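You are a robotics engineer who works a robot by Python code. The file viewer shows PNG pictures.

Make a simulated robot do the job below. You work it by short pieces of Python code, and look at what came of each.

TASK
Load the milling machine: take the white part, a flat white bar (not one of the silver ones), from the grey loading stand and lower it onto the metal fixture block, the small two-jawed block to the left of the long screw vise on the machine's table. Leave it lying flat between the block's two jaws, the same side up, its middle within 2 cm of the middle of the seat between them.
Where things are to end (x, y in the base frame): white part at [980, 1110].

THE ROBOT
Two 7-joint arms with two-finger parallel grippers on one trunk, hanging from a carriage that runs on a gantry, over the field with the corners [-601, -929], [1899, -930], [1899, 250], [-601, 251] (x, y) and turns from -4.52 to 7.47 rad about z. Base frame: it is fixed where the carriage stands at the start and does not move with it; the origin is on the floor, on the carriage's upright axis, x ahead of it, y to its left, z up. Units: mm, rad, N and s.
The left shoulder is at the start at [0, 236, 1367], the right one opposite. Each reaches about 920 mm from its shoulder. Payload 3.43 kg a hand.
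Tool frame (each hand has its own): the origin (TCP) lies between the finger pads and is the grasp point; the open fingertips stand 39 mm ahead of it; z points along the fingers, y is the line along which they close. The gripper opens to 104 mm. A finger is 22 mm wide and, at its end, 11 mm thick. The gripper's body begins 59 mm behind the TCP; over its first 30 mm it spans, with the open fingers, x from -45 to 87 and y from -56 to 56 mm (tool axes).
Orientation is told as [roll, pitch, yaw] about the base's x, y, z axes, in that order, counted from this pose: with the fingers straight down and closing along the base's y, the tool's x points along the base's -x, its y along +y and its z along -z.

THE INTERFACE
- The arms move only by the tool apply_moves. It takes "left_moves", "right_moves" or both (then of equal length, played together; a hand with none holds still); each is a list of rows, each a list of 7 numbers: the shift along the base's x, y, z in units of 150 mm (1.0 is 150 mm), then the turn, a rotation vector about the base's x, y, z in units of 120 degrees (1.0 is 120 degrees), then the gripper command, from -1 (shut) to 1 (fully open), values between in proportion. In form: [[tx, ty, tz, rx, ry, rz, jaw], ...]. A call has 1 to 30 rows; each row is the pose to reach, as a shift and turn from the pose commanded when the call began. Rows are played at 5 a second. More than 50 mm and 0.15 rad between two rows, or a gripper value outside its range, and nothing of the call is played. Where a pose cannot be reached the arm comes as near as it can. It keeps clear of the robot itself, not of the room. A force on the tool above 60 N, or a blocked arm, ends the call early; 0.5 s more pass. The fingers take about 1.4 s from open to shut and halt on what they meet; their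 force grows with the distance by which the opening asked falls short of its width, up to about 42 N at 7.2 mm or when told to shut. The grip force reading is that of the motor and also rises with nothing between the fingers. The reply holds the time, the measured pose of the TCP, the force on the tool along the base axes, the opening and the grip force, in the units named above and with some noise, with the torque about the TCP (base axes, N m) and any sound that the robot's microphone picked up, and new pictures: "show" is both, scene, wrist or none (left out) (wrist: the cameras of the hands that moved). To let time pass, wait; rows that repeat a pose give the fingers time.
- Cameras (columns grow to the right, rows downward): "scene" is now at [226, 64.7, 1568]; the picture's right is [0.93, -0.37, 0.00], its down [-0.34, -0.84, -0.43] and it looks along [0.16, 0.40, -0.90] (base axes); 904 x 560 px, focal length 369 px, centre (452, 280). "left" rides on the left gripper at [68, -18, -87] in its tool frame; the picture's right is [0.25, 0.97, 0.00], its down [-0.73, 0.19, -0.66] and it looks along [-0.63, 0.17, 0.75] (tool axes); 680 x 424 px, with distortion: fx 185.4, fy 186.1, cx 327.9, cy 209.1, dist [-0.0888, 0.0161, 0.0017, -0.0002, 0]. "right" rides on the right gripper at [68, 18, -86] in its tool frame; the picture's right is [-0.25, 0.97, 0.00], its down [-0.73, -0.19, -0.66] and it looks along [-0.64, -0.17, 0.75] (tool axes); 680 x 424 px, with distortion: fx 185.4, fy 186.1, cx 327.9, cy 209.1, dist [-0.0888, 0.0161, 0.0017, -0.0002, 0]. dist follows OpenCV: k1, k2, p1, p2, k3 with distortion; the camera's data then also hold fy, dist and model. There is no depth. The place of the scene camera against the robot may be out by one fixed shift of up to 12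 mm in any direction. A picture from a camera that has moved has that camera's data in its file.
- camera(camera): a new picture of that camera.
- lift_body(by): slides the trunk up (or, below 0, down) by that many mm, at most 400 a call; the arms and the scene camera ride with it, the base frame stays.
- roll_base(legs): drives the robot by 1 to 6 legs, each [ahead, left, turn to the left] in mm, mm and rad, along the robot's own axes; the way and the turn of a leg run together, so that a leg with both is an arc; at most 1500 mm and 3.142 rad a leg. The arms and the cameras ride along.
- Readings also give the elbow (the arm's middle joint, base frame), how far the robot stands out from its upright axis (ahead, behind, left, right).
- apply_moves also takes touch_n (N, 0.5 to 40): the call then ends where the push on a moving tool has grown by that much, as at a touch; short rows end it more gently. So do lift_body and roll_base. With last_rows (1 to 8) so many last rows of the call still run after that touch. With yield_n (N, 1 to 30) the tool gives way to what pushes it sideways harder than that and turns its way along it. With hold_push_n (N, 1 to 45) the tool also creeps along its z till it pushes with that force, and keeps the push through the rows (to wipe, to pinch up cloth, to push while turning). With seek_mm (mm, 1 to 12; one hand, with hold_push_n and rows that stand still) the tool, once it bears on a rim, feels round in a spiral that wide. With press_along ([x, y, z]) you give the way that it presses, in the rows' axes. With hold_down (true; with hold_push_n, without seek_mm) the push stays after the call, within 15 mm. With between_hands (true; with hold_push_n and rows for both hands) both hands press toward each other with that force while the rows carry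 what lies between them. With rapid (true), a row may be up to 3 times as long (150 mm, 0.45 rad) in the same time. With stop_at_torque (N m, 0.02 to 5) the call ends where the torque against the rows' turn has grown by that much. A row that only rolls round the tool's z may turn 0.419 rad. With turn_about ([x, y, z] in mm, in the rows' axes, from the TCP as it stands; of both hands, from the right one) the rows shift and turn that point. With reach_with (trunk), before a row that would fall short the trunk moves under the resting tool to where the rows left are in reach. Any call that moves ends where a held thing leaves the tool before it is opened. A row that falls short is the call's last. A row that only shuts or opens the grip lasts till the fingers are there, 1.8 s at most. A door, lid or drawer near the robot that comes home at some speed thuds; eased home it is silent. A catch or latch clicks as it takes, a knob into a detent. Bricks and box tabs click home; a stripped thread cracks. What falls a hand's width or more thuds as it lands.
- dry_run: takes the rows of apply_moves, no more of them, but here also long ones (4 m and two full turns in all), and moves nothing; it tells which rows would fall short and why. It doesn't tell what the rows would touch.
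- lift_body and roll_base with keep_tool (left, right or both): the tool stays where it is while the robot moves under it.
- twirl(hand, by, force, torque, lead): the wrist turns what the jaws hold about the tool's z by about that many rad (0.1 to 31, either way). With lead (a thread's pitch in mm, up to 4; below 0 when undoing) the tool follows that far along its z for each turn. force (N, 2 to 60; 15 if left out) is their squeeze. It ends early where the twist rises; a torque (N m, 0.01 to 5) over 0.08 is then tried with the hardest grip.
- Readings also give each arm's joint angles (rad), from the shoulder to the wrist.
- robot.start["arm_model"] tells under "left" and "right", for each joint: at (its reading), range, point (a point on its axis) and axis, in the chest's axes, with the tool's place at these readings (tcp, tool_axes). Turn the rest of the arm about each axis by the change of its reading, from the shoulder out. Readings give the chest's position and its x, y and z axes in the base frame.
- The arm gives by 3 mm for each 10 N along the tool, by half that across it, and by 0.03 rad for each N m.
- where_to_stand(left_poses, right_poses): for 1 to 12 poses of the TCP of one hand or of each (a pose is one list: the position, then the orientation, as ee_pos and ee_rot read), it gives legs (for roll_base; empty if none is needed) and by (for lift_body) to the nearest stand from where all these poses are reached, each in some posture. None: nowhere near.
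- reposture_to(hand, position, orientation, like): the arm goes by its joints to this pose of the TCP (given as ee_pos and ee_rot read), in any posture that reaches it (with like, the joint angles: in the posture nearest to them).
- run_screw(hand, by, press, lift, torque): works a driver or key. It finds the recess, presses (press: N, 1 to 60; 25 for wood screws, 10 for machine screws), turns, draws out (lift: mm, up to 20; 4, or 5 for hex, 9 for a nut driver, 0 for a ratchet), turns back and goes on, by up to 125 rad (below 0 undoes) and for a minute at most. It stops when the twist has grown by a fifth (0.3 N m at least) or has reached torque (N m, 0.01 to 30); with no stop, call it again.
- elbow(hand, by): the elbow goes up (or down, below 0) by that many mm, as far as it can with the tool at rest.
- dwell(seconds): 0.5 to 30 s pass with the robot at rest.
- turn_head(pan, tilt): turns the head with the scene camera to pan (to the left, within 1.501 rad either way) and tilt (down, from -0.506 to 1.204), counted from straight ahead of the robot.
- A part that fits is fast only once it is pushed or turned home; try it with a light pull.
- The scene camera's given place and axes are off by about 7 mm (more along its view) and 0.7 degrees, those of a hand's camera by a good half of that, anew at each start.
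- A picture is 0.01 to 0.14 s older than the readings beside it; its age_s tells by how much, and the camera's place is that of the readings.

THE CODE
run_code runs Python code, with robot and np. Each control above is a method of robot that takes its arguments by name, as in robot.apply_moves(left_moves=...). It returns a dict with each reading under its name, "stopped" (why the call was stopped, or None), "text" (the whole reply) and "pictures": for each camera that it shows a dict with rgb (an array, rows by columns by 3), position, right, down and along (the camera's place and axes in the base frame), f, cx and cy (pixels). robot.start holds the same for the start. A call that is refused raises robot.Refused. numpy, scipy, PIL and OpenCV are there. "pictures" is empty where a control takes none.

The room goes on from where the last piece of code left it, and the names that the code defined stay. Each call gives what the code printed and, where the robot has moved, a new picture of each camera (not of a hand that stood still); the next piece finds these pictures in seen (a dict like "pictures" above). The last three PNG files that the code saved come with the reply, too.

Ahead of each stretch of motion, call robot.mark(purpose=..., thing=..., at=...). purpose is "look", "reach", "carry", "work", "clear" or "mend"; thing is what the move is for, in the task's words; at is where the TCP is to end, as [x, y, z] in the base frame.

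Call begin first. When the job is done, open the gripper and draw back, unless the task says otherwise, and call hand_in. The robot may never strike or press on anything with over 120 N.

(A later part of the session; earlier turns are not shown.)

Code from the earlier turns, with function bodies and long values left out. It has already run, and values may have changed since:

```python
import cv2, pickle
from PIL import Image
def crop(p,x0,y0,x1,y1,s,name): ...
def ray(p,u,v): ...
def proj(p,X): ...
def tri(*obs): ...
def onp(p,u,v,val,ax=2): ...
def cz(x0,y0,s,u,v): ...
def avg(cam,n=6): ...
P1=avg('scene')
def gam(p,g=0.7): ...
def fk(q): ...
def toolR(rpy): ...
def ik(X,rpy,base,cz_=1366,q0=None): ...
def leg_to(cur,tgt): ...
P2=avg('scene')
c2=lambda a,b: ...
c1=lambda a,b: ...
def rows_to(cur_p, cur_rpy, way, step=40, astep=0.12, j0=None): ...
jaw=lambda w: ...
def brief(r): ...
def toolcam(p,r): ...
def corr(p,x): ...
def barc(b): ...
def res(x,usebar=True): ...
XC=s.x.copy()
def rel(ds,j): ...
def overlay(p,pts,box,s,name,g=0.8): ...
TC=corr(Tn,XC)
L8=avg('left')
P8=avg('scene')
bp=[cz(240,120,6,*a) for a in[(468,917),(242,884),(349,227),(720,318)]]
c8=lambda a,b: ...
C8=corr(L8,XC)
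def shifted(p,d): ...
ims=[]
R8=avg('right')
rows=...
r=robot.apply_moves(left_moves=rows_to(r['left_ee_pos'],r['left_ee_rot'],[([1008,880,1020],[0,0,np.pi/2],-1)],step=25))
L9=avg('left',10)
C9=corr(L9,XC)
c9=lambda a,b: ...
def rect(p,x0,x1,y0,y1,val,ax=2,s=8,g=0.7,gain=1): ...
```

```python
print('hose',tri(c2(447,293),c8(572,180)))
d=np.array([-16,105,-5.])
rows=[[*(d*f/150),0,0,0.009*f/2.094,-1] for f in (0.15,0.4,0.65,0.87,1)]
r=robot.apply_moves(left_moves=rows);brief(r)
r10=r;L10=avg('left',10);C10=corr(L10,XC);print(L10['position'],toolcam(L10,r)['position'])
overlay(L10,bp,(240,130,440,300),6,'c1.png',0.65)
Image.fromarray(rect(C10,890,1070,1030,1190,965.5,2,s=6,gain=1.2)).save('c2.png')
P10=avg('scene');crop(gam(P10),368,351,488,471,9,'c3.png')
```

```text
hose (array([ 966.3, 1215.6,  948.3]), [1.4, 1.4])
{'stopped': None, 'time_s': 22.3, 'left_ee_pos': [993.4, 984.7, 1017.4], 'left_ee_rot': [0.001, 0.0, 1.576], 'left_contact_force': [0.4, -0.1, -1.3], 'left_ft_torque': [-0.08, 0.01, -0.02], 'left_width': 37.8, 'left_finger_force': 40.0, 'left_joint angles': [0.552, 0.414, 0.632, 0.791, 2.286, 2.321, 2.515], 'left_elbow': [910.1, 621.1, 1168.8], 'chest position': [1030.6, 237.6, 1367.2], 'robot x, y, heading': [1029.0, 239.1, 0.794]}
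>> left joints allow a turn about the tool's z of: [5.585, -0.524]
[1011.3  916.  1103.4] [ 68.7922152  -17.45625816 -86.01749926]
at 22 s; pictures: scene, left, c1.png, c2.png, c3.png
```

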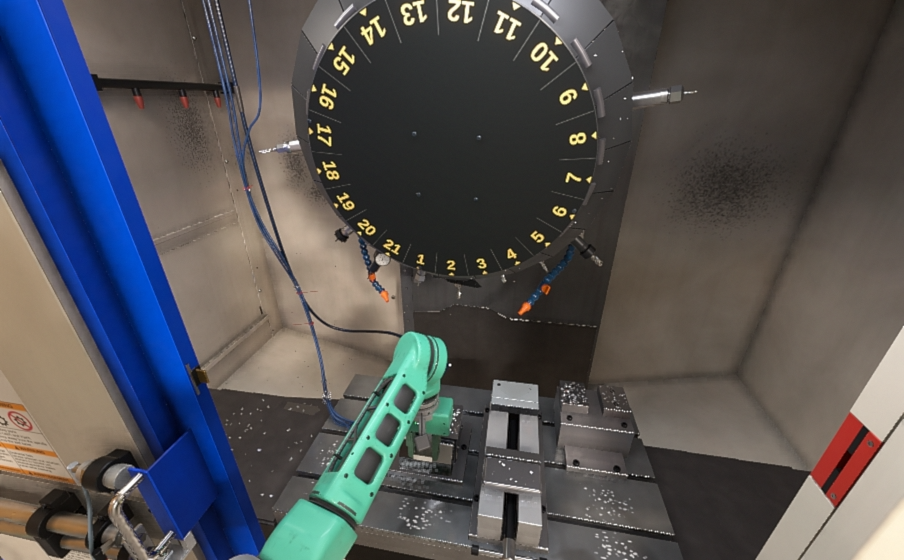

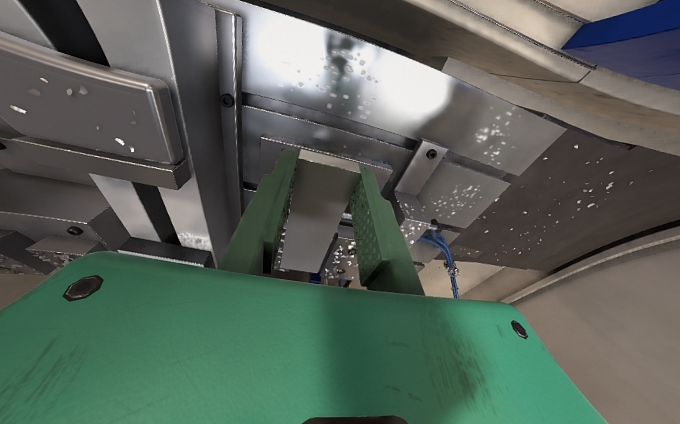

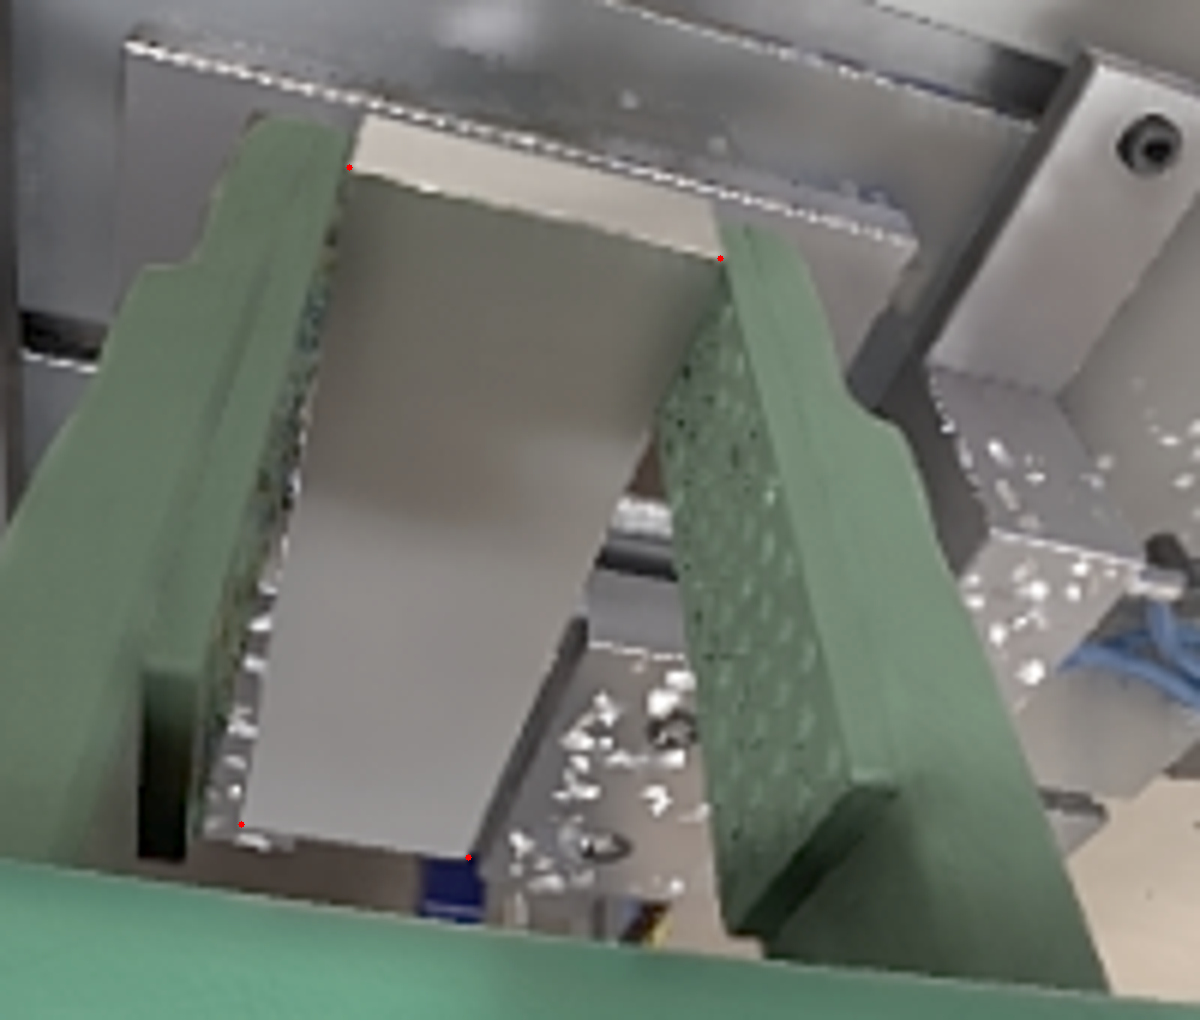

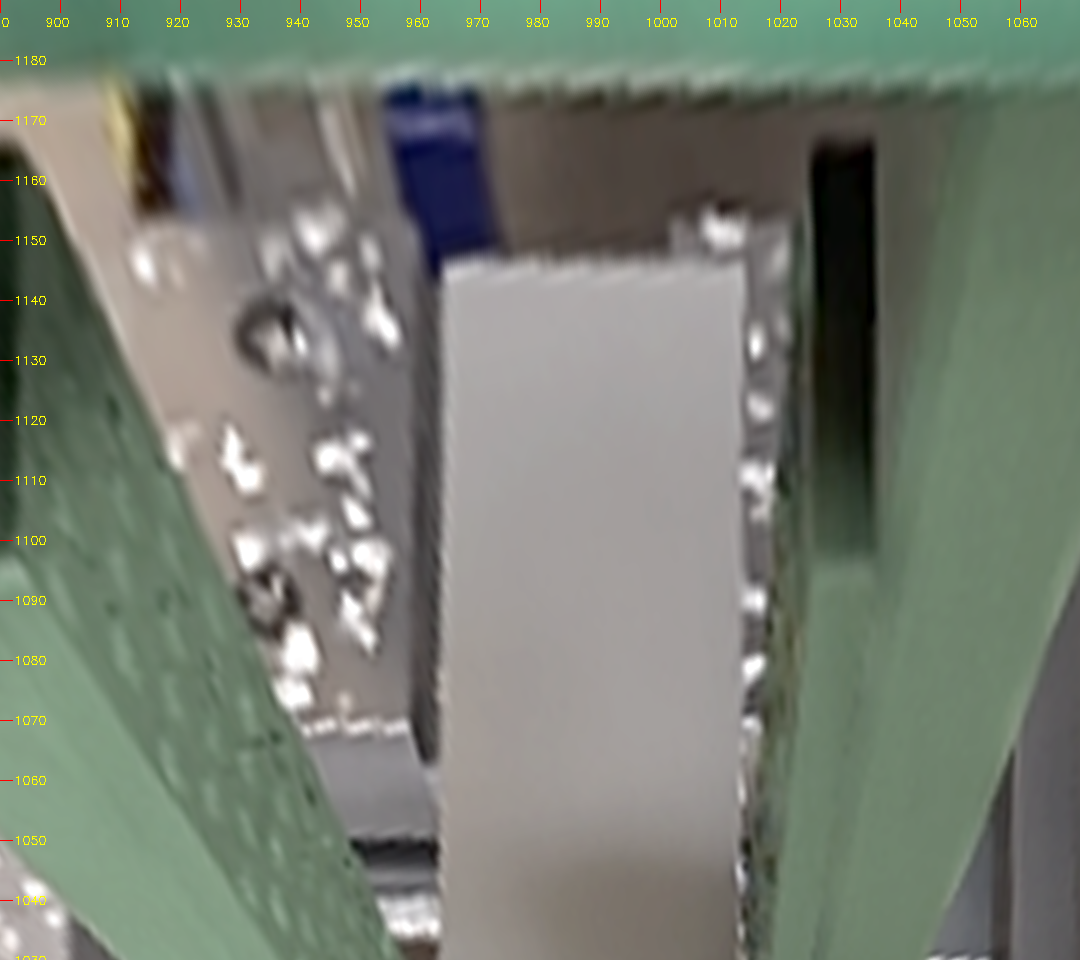

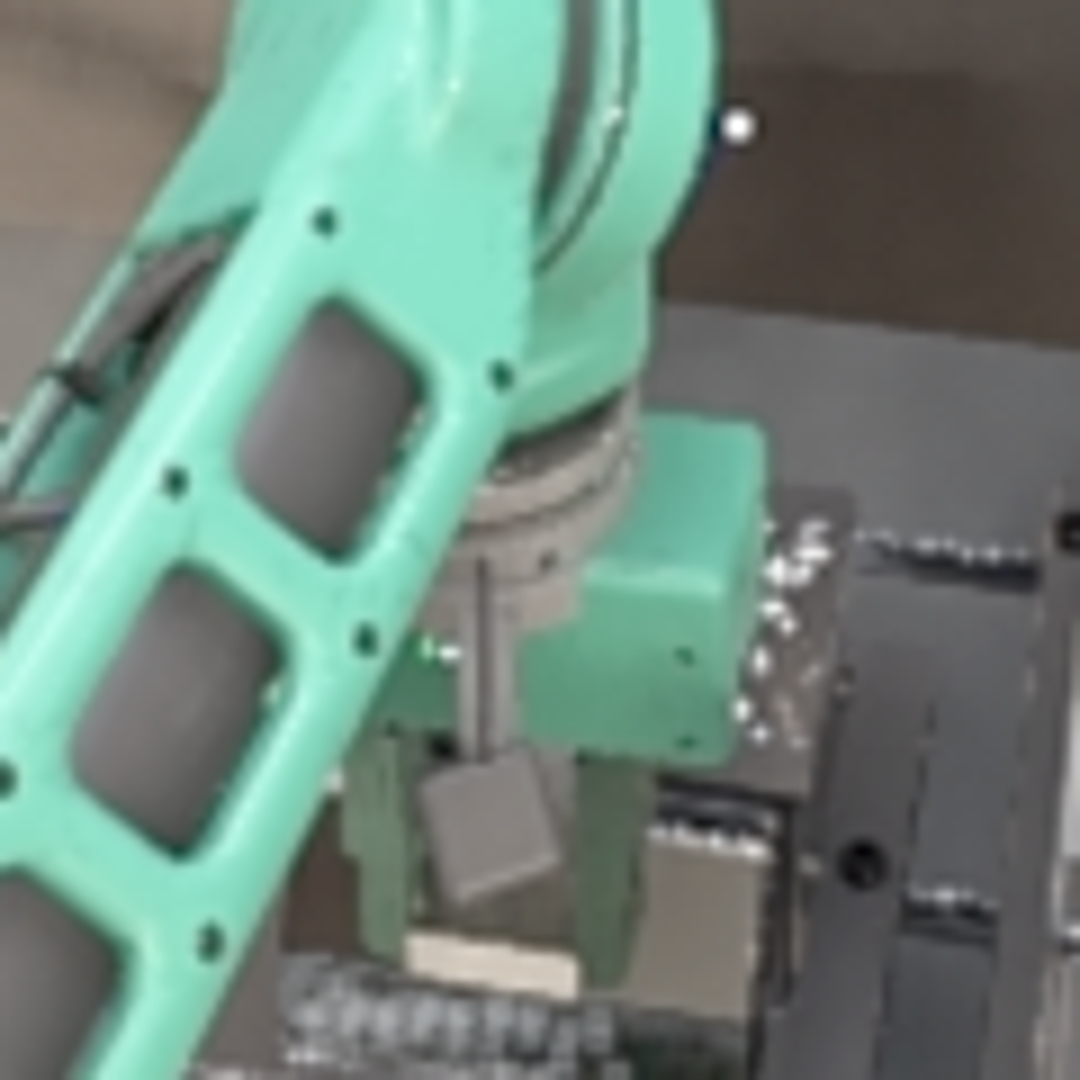

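```python
print(tri(c9(803,519),(C10,*cz(240,130,6,588,645))))
robot.mark(purpose='carry',thing='white part',at=[981,1054,991])
r=robot.apply_moves(left_moves=rel([(-4,15,-1),(-8,35,-4),(-11,55,-7),(-12,66,-10),(-12,69,-12)],-1));brief(r)
r11=r;L11=avg('left',10);C11=corr(L11,XC);print(L11['position'],toolcam(L11,r)['position'])
overlay(L11,bp,(230,130,430,300),6,'c1.png',0.65)
Image.fromarray(rect(C11,890,1070,1020,1190,965.5,2,s=6,gain=1.2)).save('c2.png')
P11=avg('scene');crop(gam(P11),378,371,478,471,10,'c3.png')
```

```text
(array([ 958.6, 1071.1,  963.8]), [1.0, 1.0])
{'stopped': None, 'time_s': 23.7, 'left_ee_pos': [980.8, 1054.1, 1005.7], 'left_ee_rot': [0.001, 0.002, 1.576], 'left_contact_force': [0.5, -1.1, -0.3], 'left_ft_torque': [-0.1, 0.02, -0.01], 'left_width': 37.8, 'left_finger_force': 39.8, 'left_joint angles': [0.593, 0.846, 0.29, 0.517, 2.463, 2.033, 2.648], 'left_elbow': [915.0, 683.7, 1226.9], 'chest position': [1030.6, 237.7, 1367.2], 'robot x, y, heading': [1029.0, 239.1, 0.794]}
>> left joints allow a turn about the tool's z of: [5.76, -0.349]
[ 998.1  985.7 1092.5] [ 68.66255997 -16.85716483 -86.6797488 ]
at 24 s; pictures: scene, left, c1.png, c2.png, c3.png
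```

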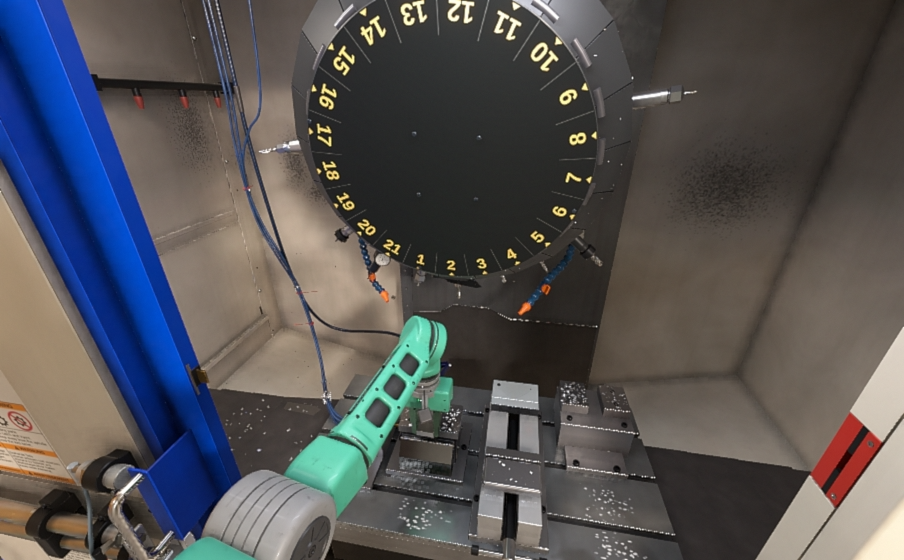

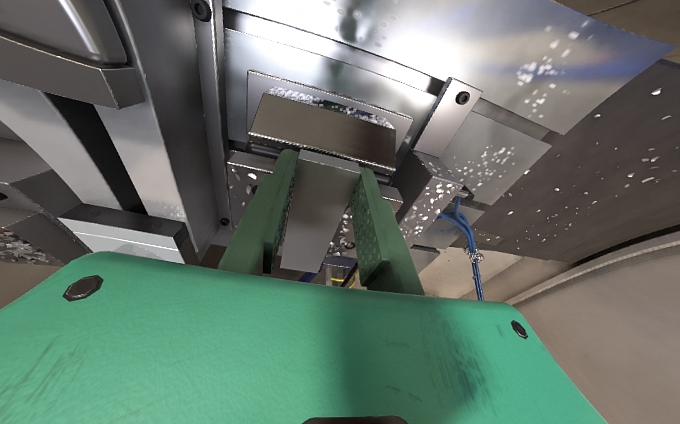

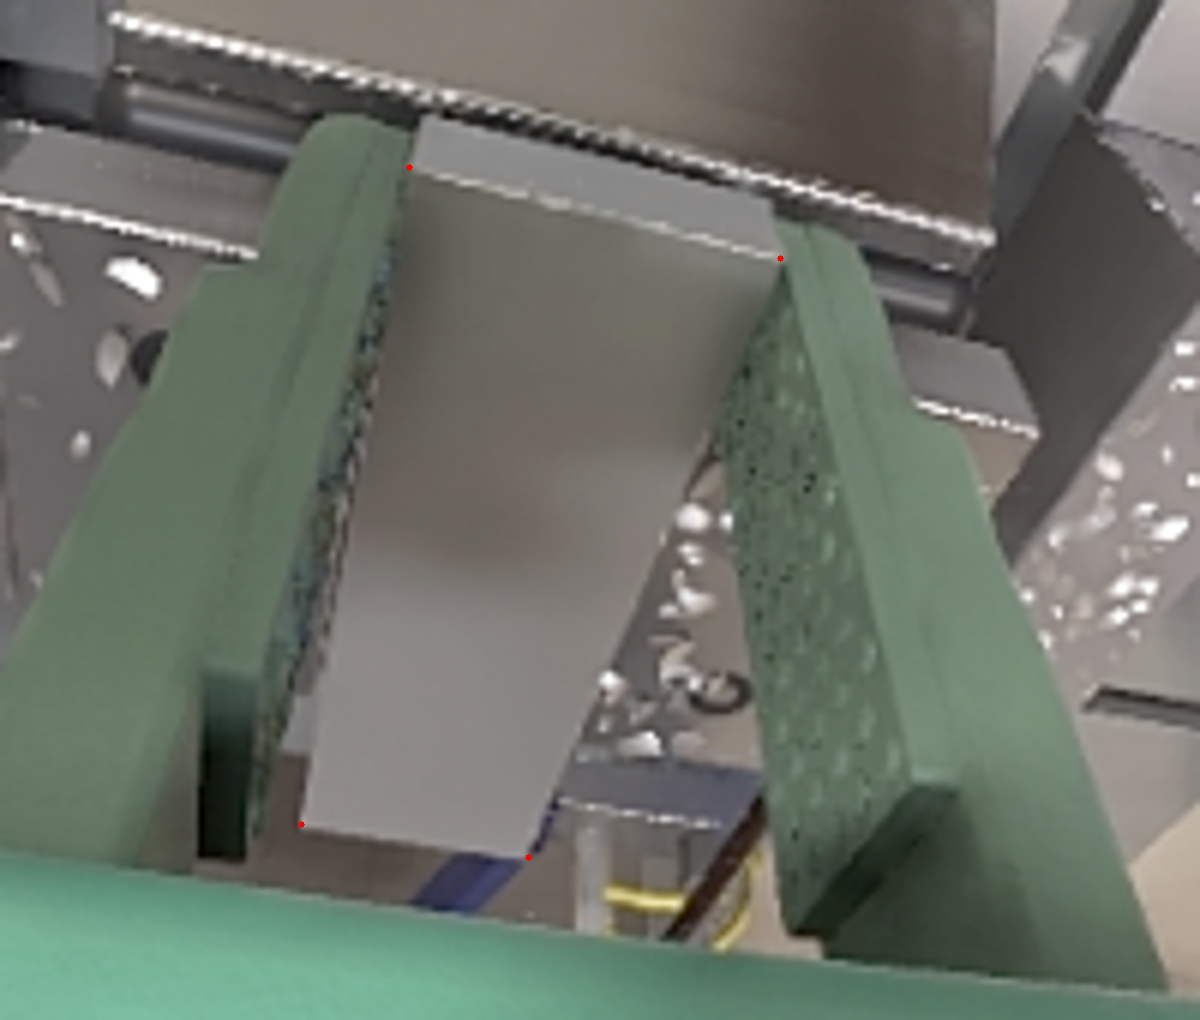

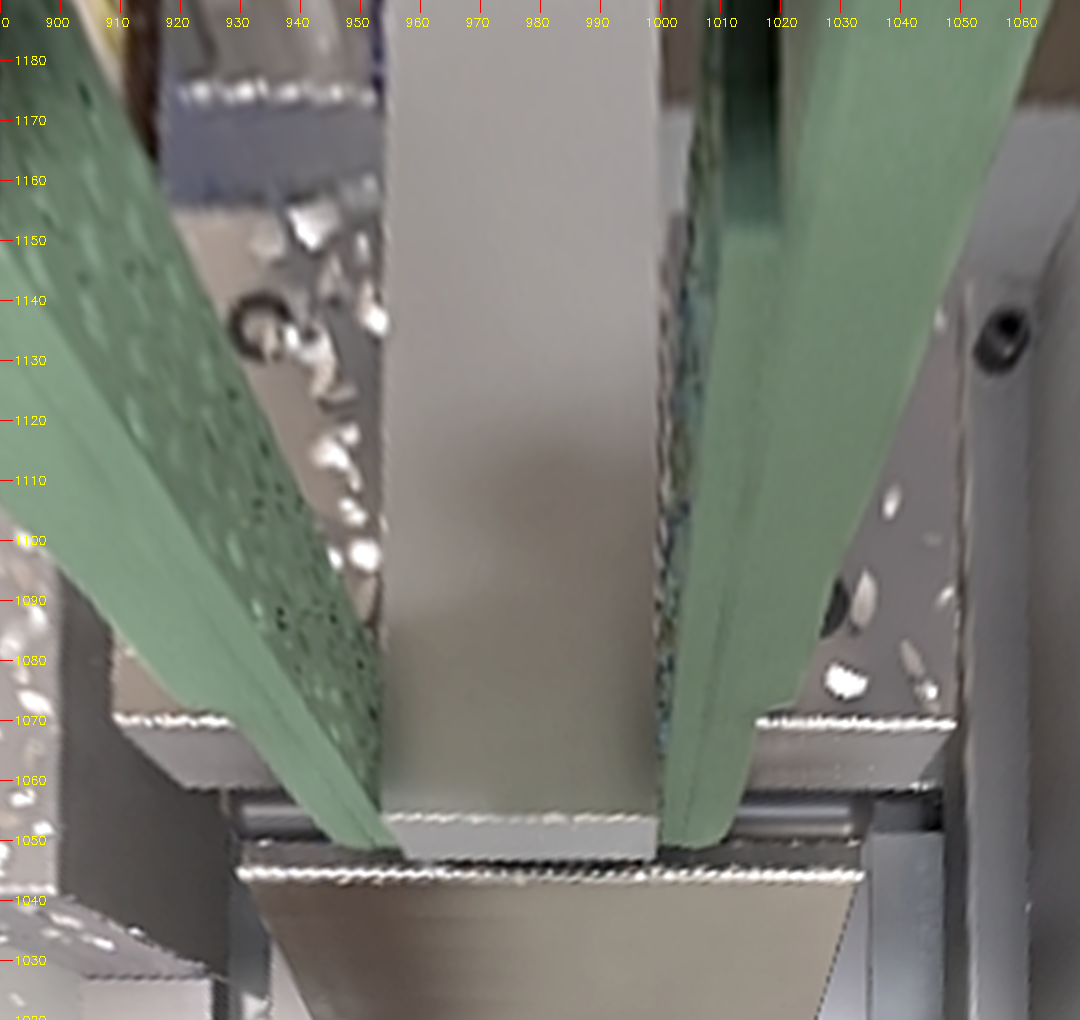

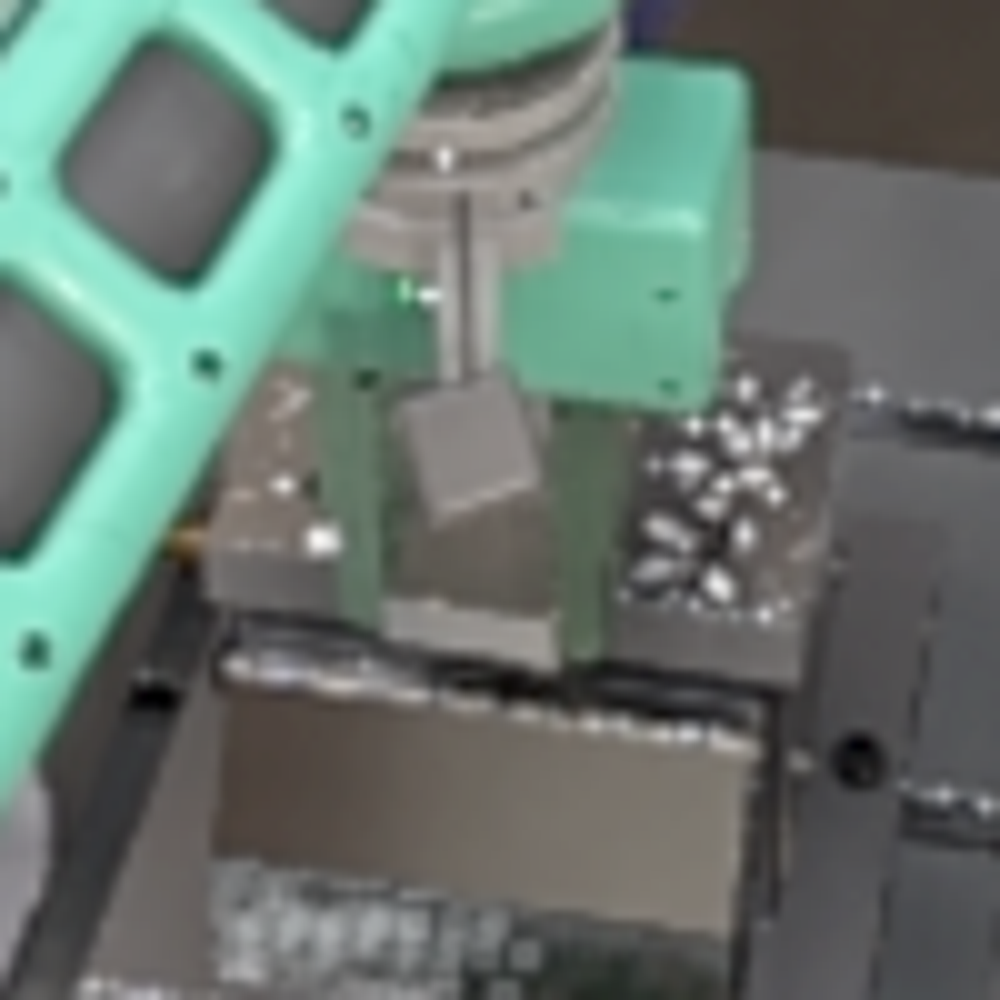

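```python
r=robot.apply_moves(left_moves=rel([(-0.5,1,-4),(-0.5,1.3,-7),(-0.5,1.3,-10),(-0.5,1.3,-12),(-0.5,1.3,-13.5),(-0.5,1.3,-15),(-0.5,1.3,-16),(-0.5,1.3,-17),(-0.5,1.3,-18)],-1),touch_n=3);brief(r)
r12=r;L12=avg('left',10);C12=corr(L12,XC);print(L12['position'],toolcam(L12,r)['position'])
overlay(L12,bp,(220,130,430,300),6,'c1.png',0.65)
Image.fromarray(rect(C12,890,1070,1020,1190,965.5,2,s=6,gain=1.2)).save('c2.png')
P12=avg('scene');crop(gam(P12),378,371,478,471,10,'c3.png')
```

```text
{'stopped': "stopped in row 5 (left hand): the force on the tool changed by as much as was asked; the commanded pose now lies on the row's line, as far along as the tool got", 'time_s': 25.1, 'left_ee_pos': [980.3, 1055.1, 995.4], 'left_ee_rot': [0.001, 0.002, 1.576], 'left_contact_force': [0.9, 0.3, -1.3], 'left_ft_torque': [-0.06, 0.0, 0.01], 'left_width': 37.8, 'left_finger_force': 39.7, 'left_joint angles': [0.595, 0.866, 0.257, 0.506, 2.484, 1.995, 2.669], 'left_elbow': [914.2, 683.1, 1230.4], 'chest position': [1030.6, 237.7, 1367.2], 'robot x, y, heading': [1029.0, 239.1, 0.794]}
>> left joints allow a turn about the tool's z of: [5.76, -0.349]
>> stopped in row 5 (left hand): the force on the tool changed by as much as was asked; the commanded pose now lies on the row's line, as far along as the tool got
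[ 998.1  986.9 1082.1] [ 68.4649649  -17.35829814 -86.58064487]
at 25 s; pictures: scene, left, c1.png, c2.png, c3.png
```

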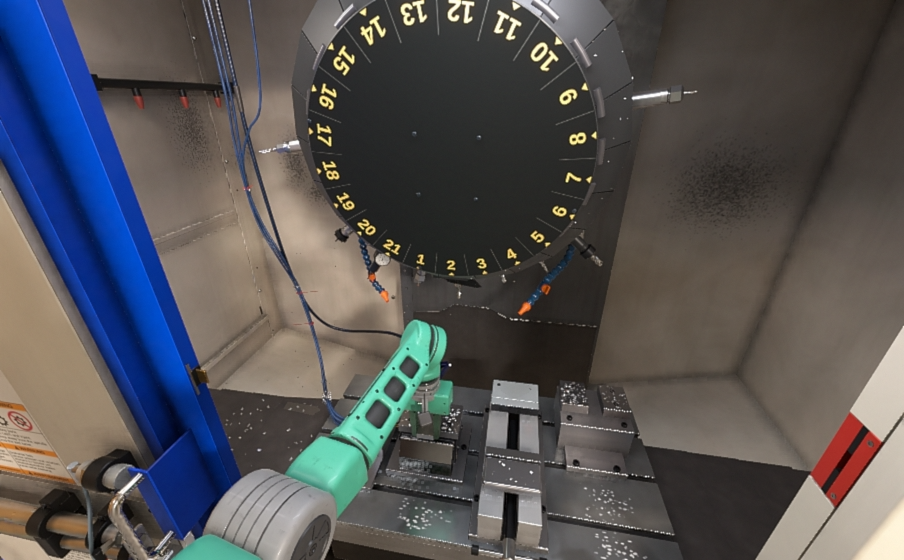

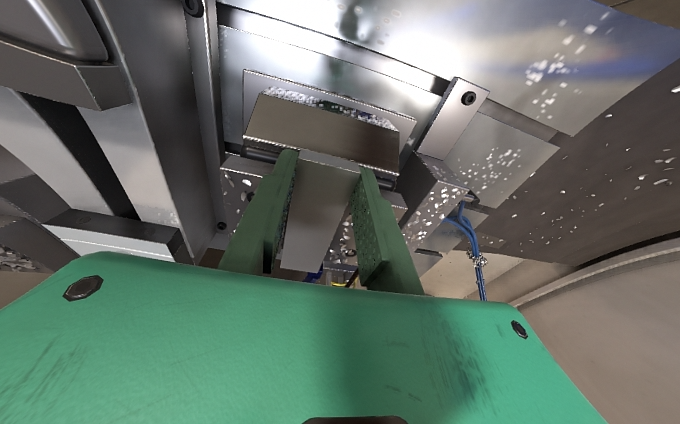

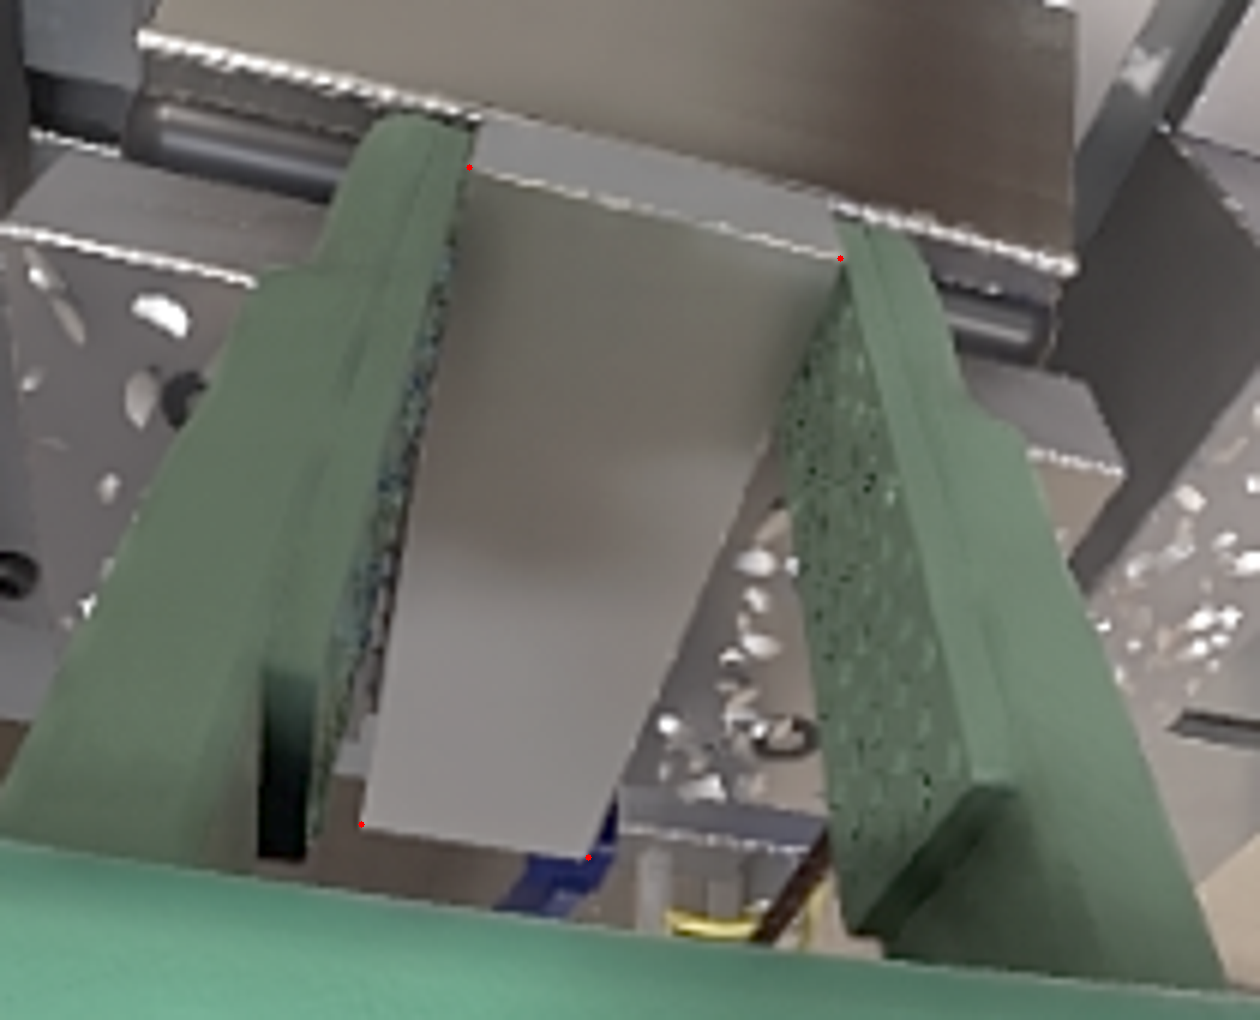

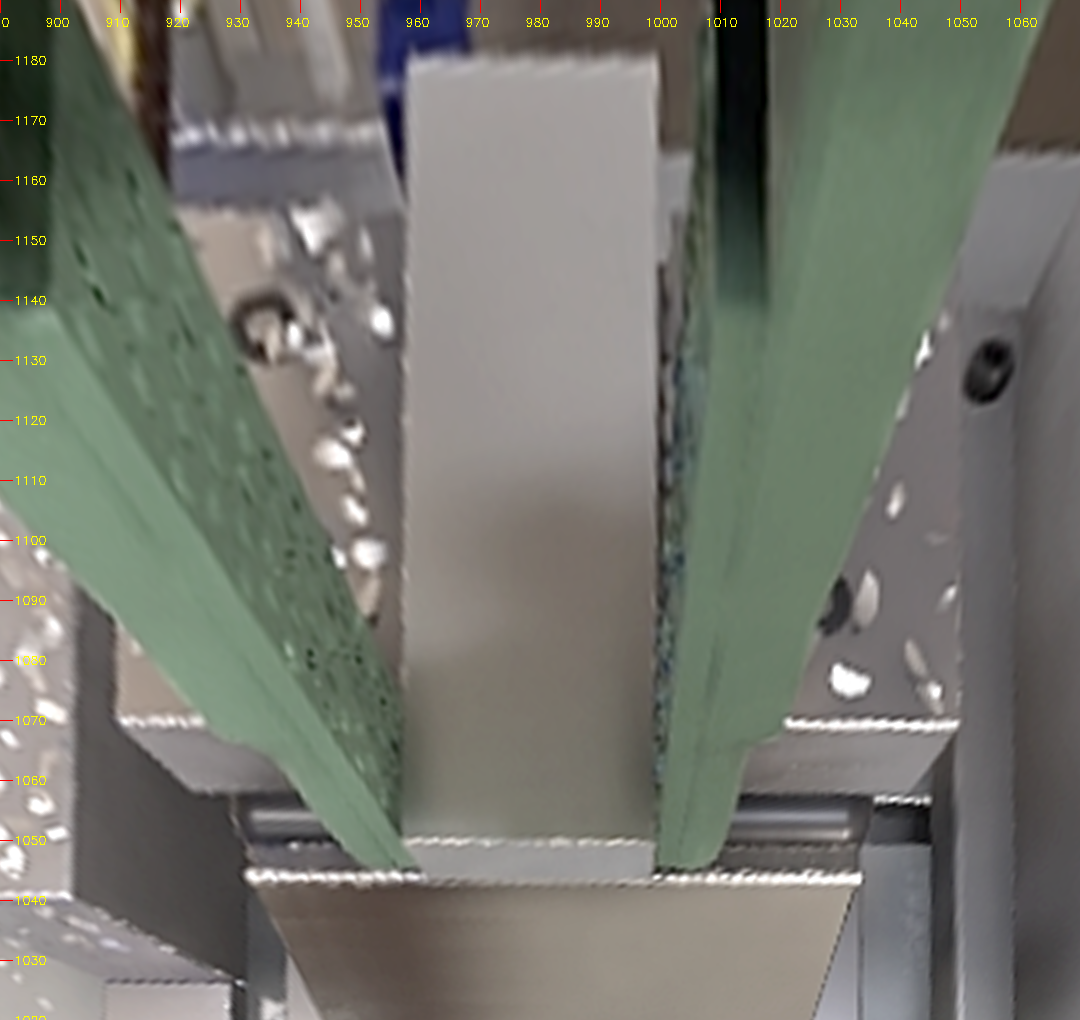

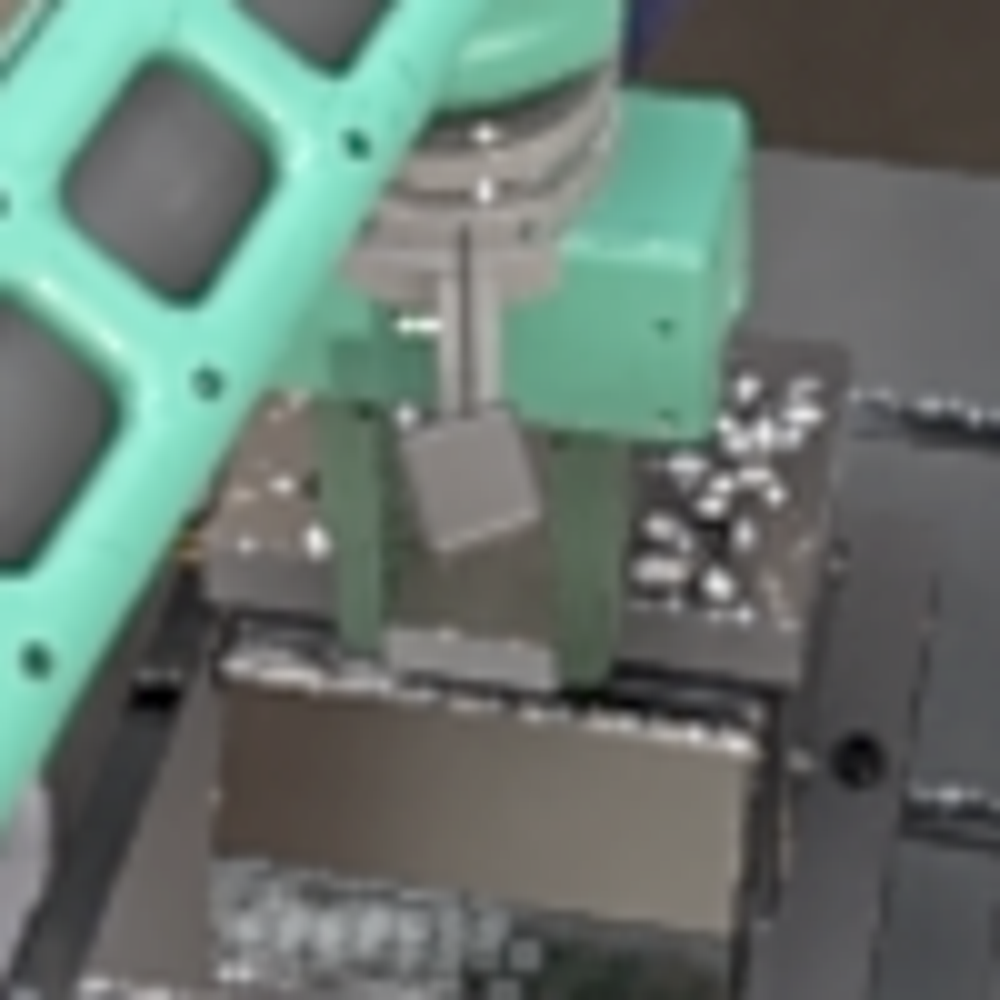

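```python
def wrench(n=20):
    rs=[robot.camera(camera='left') for _ in range(n)]
    return {k:np.mean([q[k] for q in rs],0).round(3) for k in('left_contact_force','left_ft_torque','left_ee_pos','time_s') if k in rs[0]}
print(wrench())
for a in[(482,115),(832,202)]: print(onp(TC,*cz(220,130,6,*a),10.2,0))
c10=lambda a,b:(C10,*cz(240,130,6,a,b));c11=lambda a,b:(C11,*cz(230,130,6,a,b));c12=lambda a,b:(C12,*cz(220,130,6,a,b))
print('ring',tri(c10(603,847),c11(718,692),c12(783,737)))
print('chip',tri(c10(519,843),c11(610,684),c12(668,724)))
print('chip2',tri(c10(578,739),c11(692,517),c12(756,563)))
print('Lout',tri(c9(1165,567),c11(1040,434),c12(1126,472)))
crop(gam(L12,0.6),285,140,375,185,14,'c1.png')
crop(gam(L12,0.6),262,205,342,285,13,'c2.png')
```

```text
{}
[ 10.2 -19.   31.7]
[10.2 19.6 31. ]
ring (array([ 933.5, 1137.8,  963.1]), [0.7, 0.6, 0.2])
chip (array([ 952.8, 1139. ,  963.9]), [0.5, 0.8, 0.5])
chip2 (array([ 950.8, 1099.3,  963.7]), [0.4, 0.5, 0.2])
Lout (array([ 908.3, 1070.6,  964.5]), [0.3, 0.2, 0.4])
at 25 s; pictures: c1.png, c2.png
```

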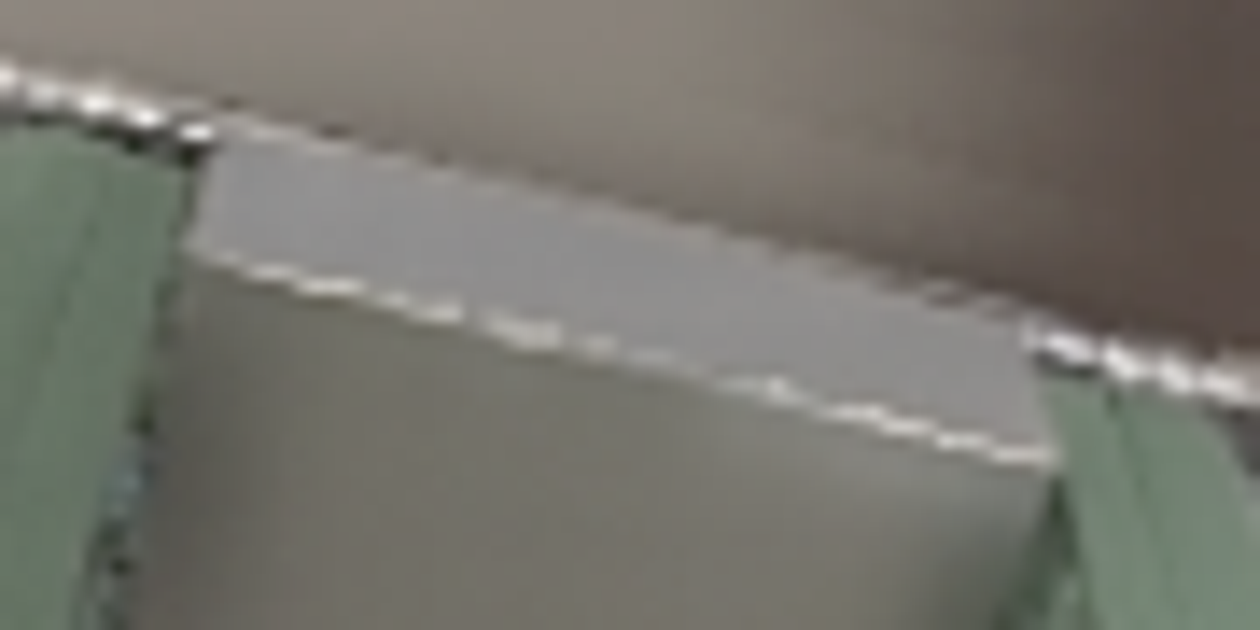

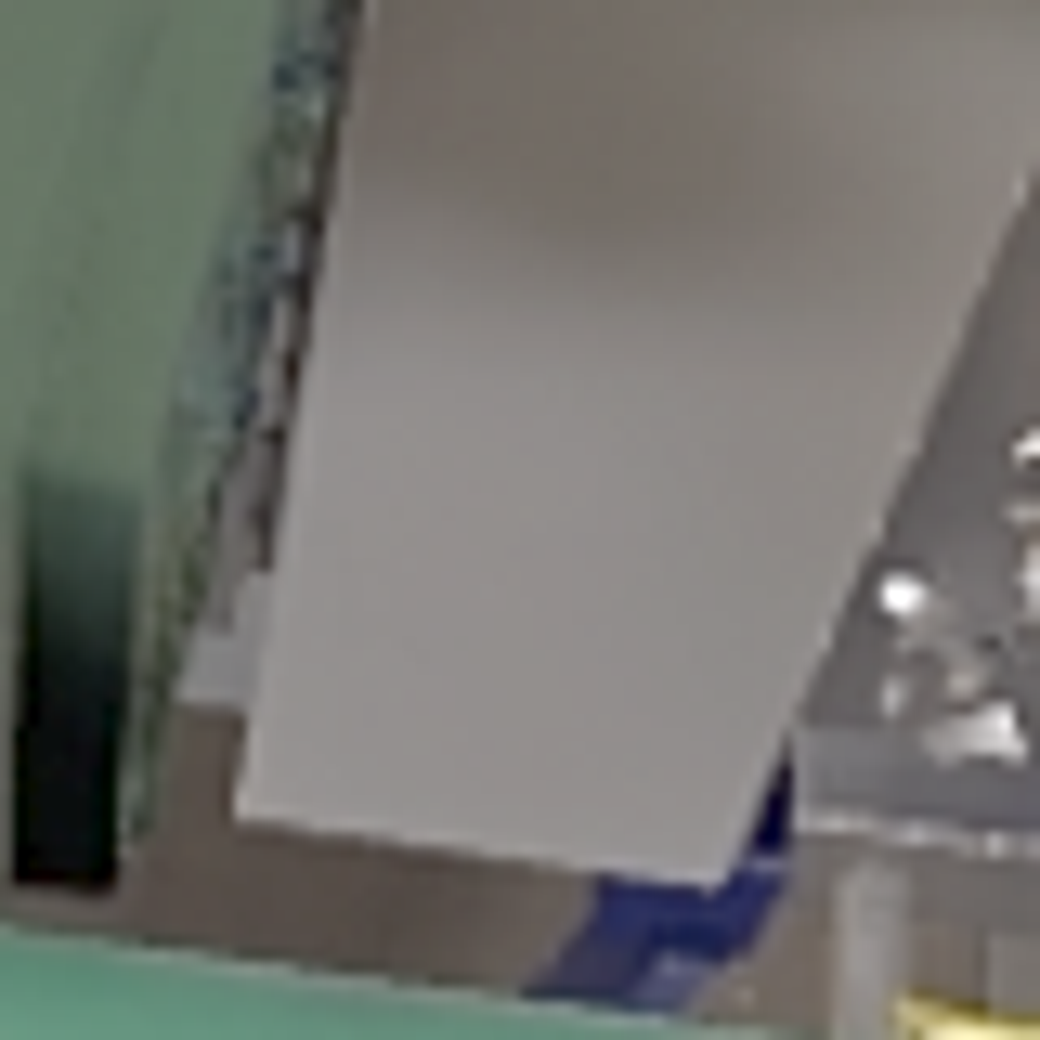

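```python
r=robot.apply_moves(left_moves=rel([(0,0,-1),(0,0,-1.8),(0,0,-2.5),(0,0,-2.5),(0,0,-2.5)],-1));brief(r)
r13=r;L13=avg('left',10);C13=corr(L13,XC);print(L13['position'],toolcam(L13,r)['position'])
overlay(L13,bp,(220,130,430,300),6,'c1.png',0.65)
Image.fromarray(rect(C13,890,1070,1020,1190,964,2,s=6,gain=1.2)).save('c2.png')
```

```text
{'stopped': None, 'time_s': 26.4, 'left_ee_pos': [978.6, 1055.4, 993.1], 'left_ee_rot': [0.001, -0.002, 1.576], 'left_contact_force': [0.4, -1.0, -0.5], 'left_ft_torque': [0.04, -0.02, -0.04], 'left_width': 37.8, 'left_finger_force': 39.4, 'left_joint angles': [0.597, 0.864, 0.253, 0.508, 2.487, 1.986, 2.669], 'left_elbow': [910.7, 680.9, 1225.4], 'chest position': [1030.6, 237.7, 1367.3], 'robot x, y, heading': [1029.0, 239.1, 0.794]}
>> left_mean force: [-0.41, -0.23, -0.45]
>> right_mean force: [-0.11, 0.01, -0.16]
>> left joints allow a turn about the tool's z of: [5.76, -0.349]
[ 997.9  987.4 1079.3] [ 67.9269737  -18.85954503 -86.35492925]
at 26 s; pictures: scene, c1.png, c2.png
```

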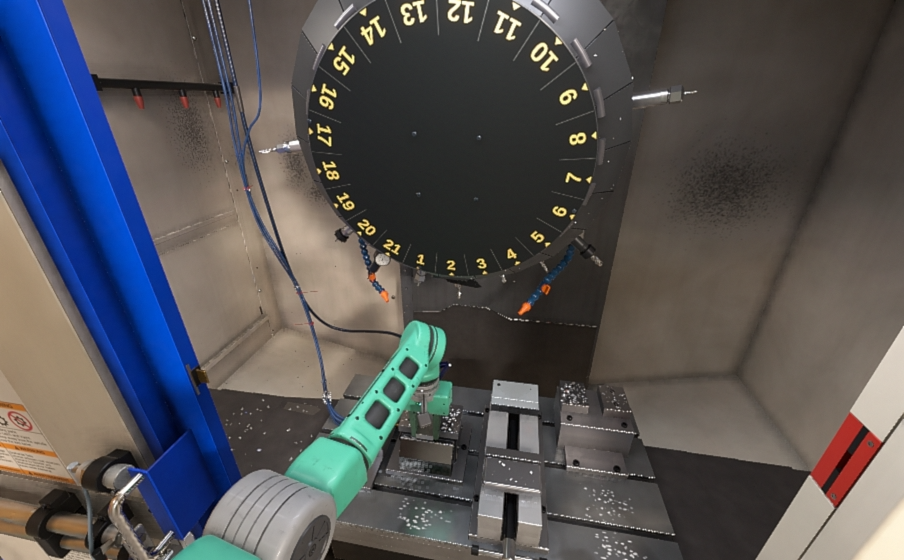

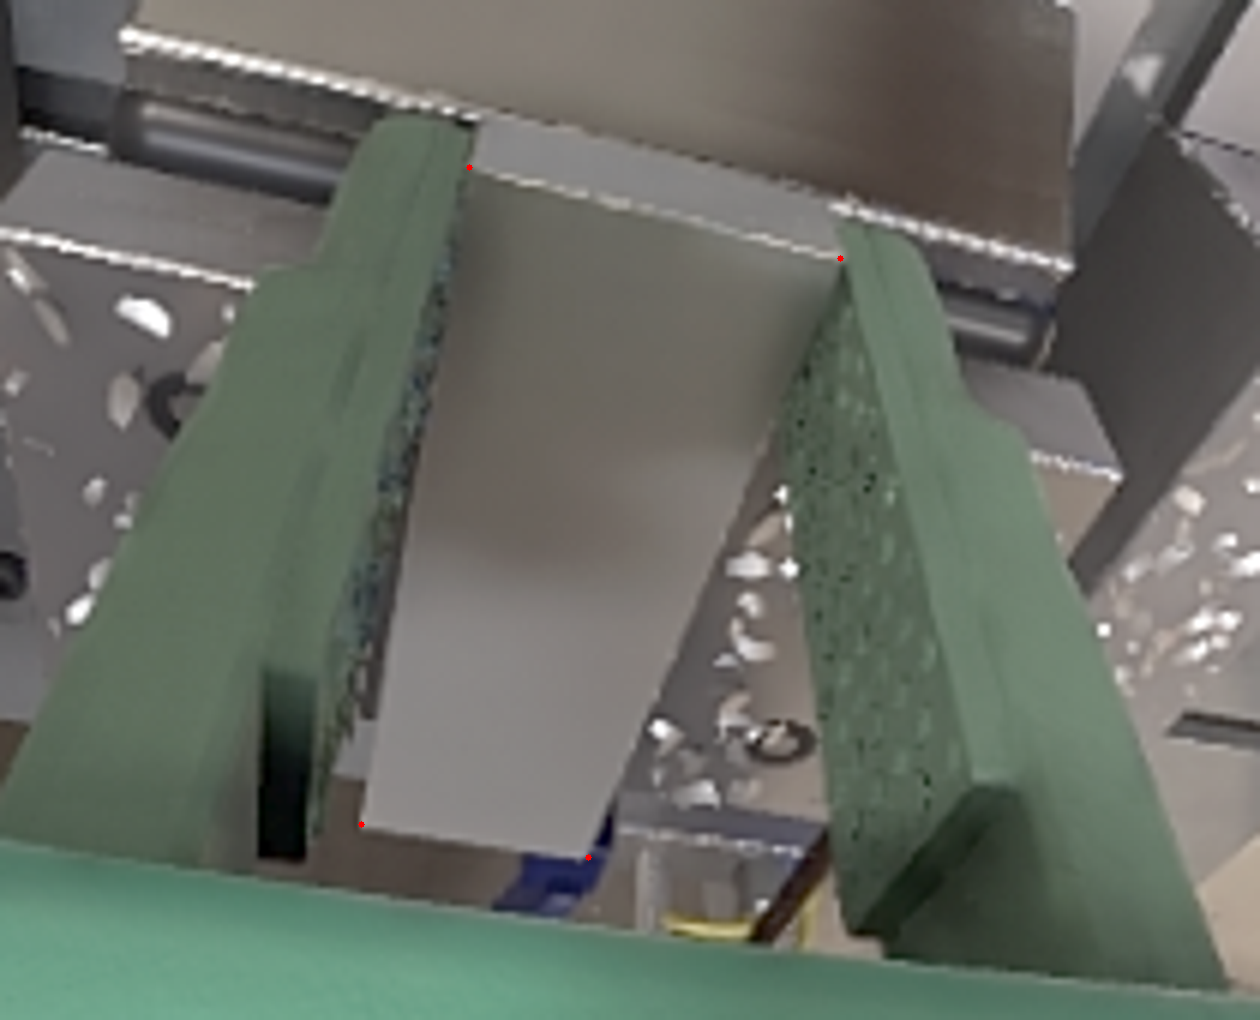

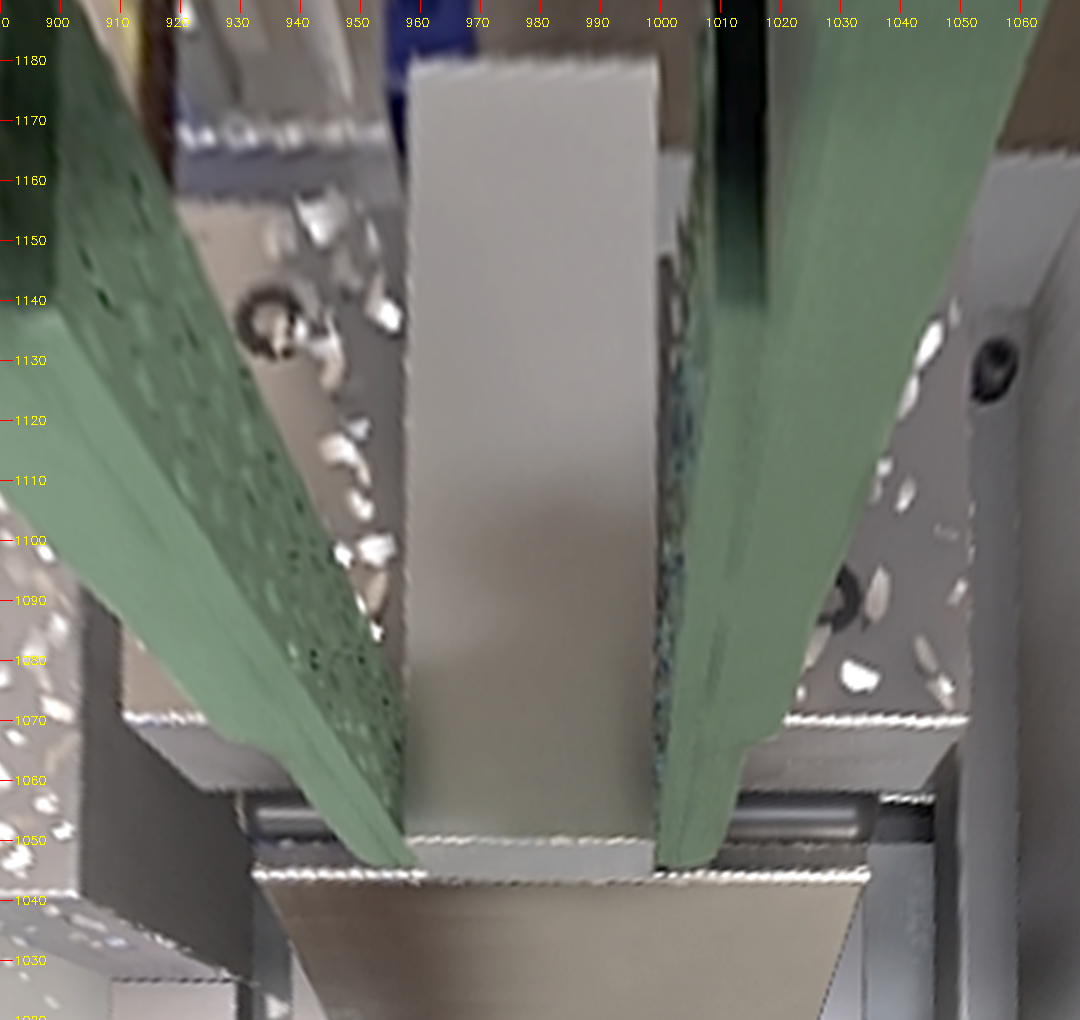

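```python
r=robot.apply_moves(left_moves=rel([(0.5,0,-0.8),(0.9,0,-1.5),(1,0,-2),(1,0,-2),(1,0,-2)],-1));brief(r)
r14=r;L14=avg('left',10);C14=corr(L14,XC);print(L14['position'],toolcam(L14,r)['position'])
overlay(L14,bp,(220,130,430,300),6,'c1.png',0.65)
Image.fromarray(rect(C14,890,1070,1020,1190,964,2,s=6,gain=1.2)).save('c2.png')
```

```text
{'stopped': None, 'time_s': 27.5, 'left_ee_pos': [978.7, 1055.5, 992.9], 'left_ee_rot': [-0.001, -0.003, 1.579], 'left_contact_force': [-2.8, -6.5, 5.1], 'left_ft_torque': [-0.13, 0.04, 0.02], 'left_width': 37.8, 'left_finger_force': 39.6, 'left_joint angles': [0.595, 0.867, 0.251, 0.508, 2.489, 1.983, 2.674], 'left_elbow': [910.7, 680.9, 1225.4], 'chest position': [1030.2, 237.5, 1367.3], 'robot x, y, heading': [1029.0, 239.0, 0.794]}
>> left_mean force: [-2.95, -4.74, 4.64]
>> right_mean force: [0.04, 0.34, 0.07]
>> left joints allow a turn about the tool's z of: [5.76, -0.349]
[ 996.5  987.6 1079.5] [ 67.78363311 -17.32917297 -86.78645543]
at 28 s; pictures: scene, c1.png, c2.png
```

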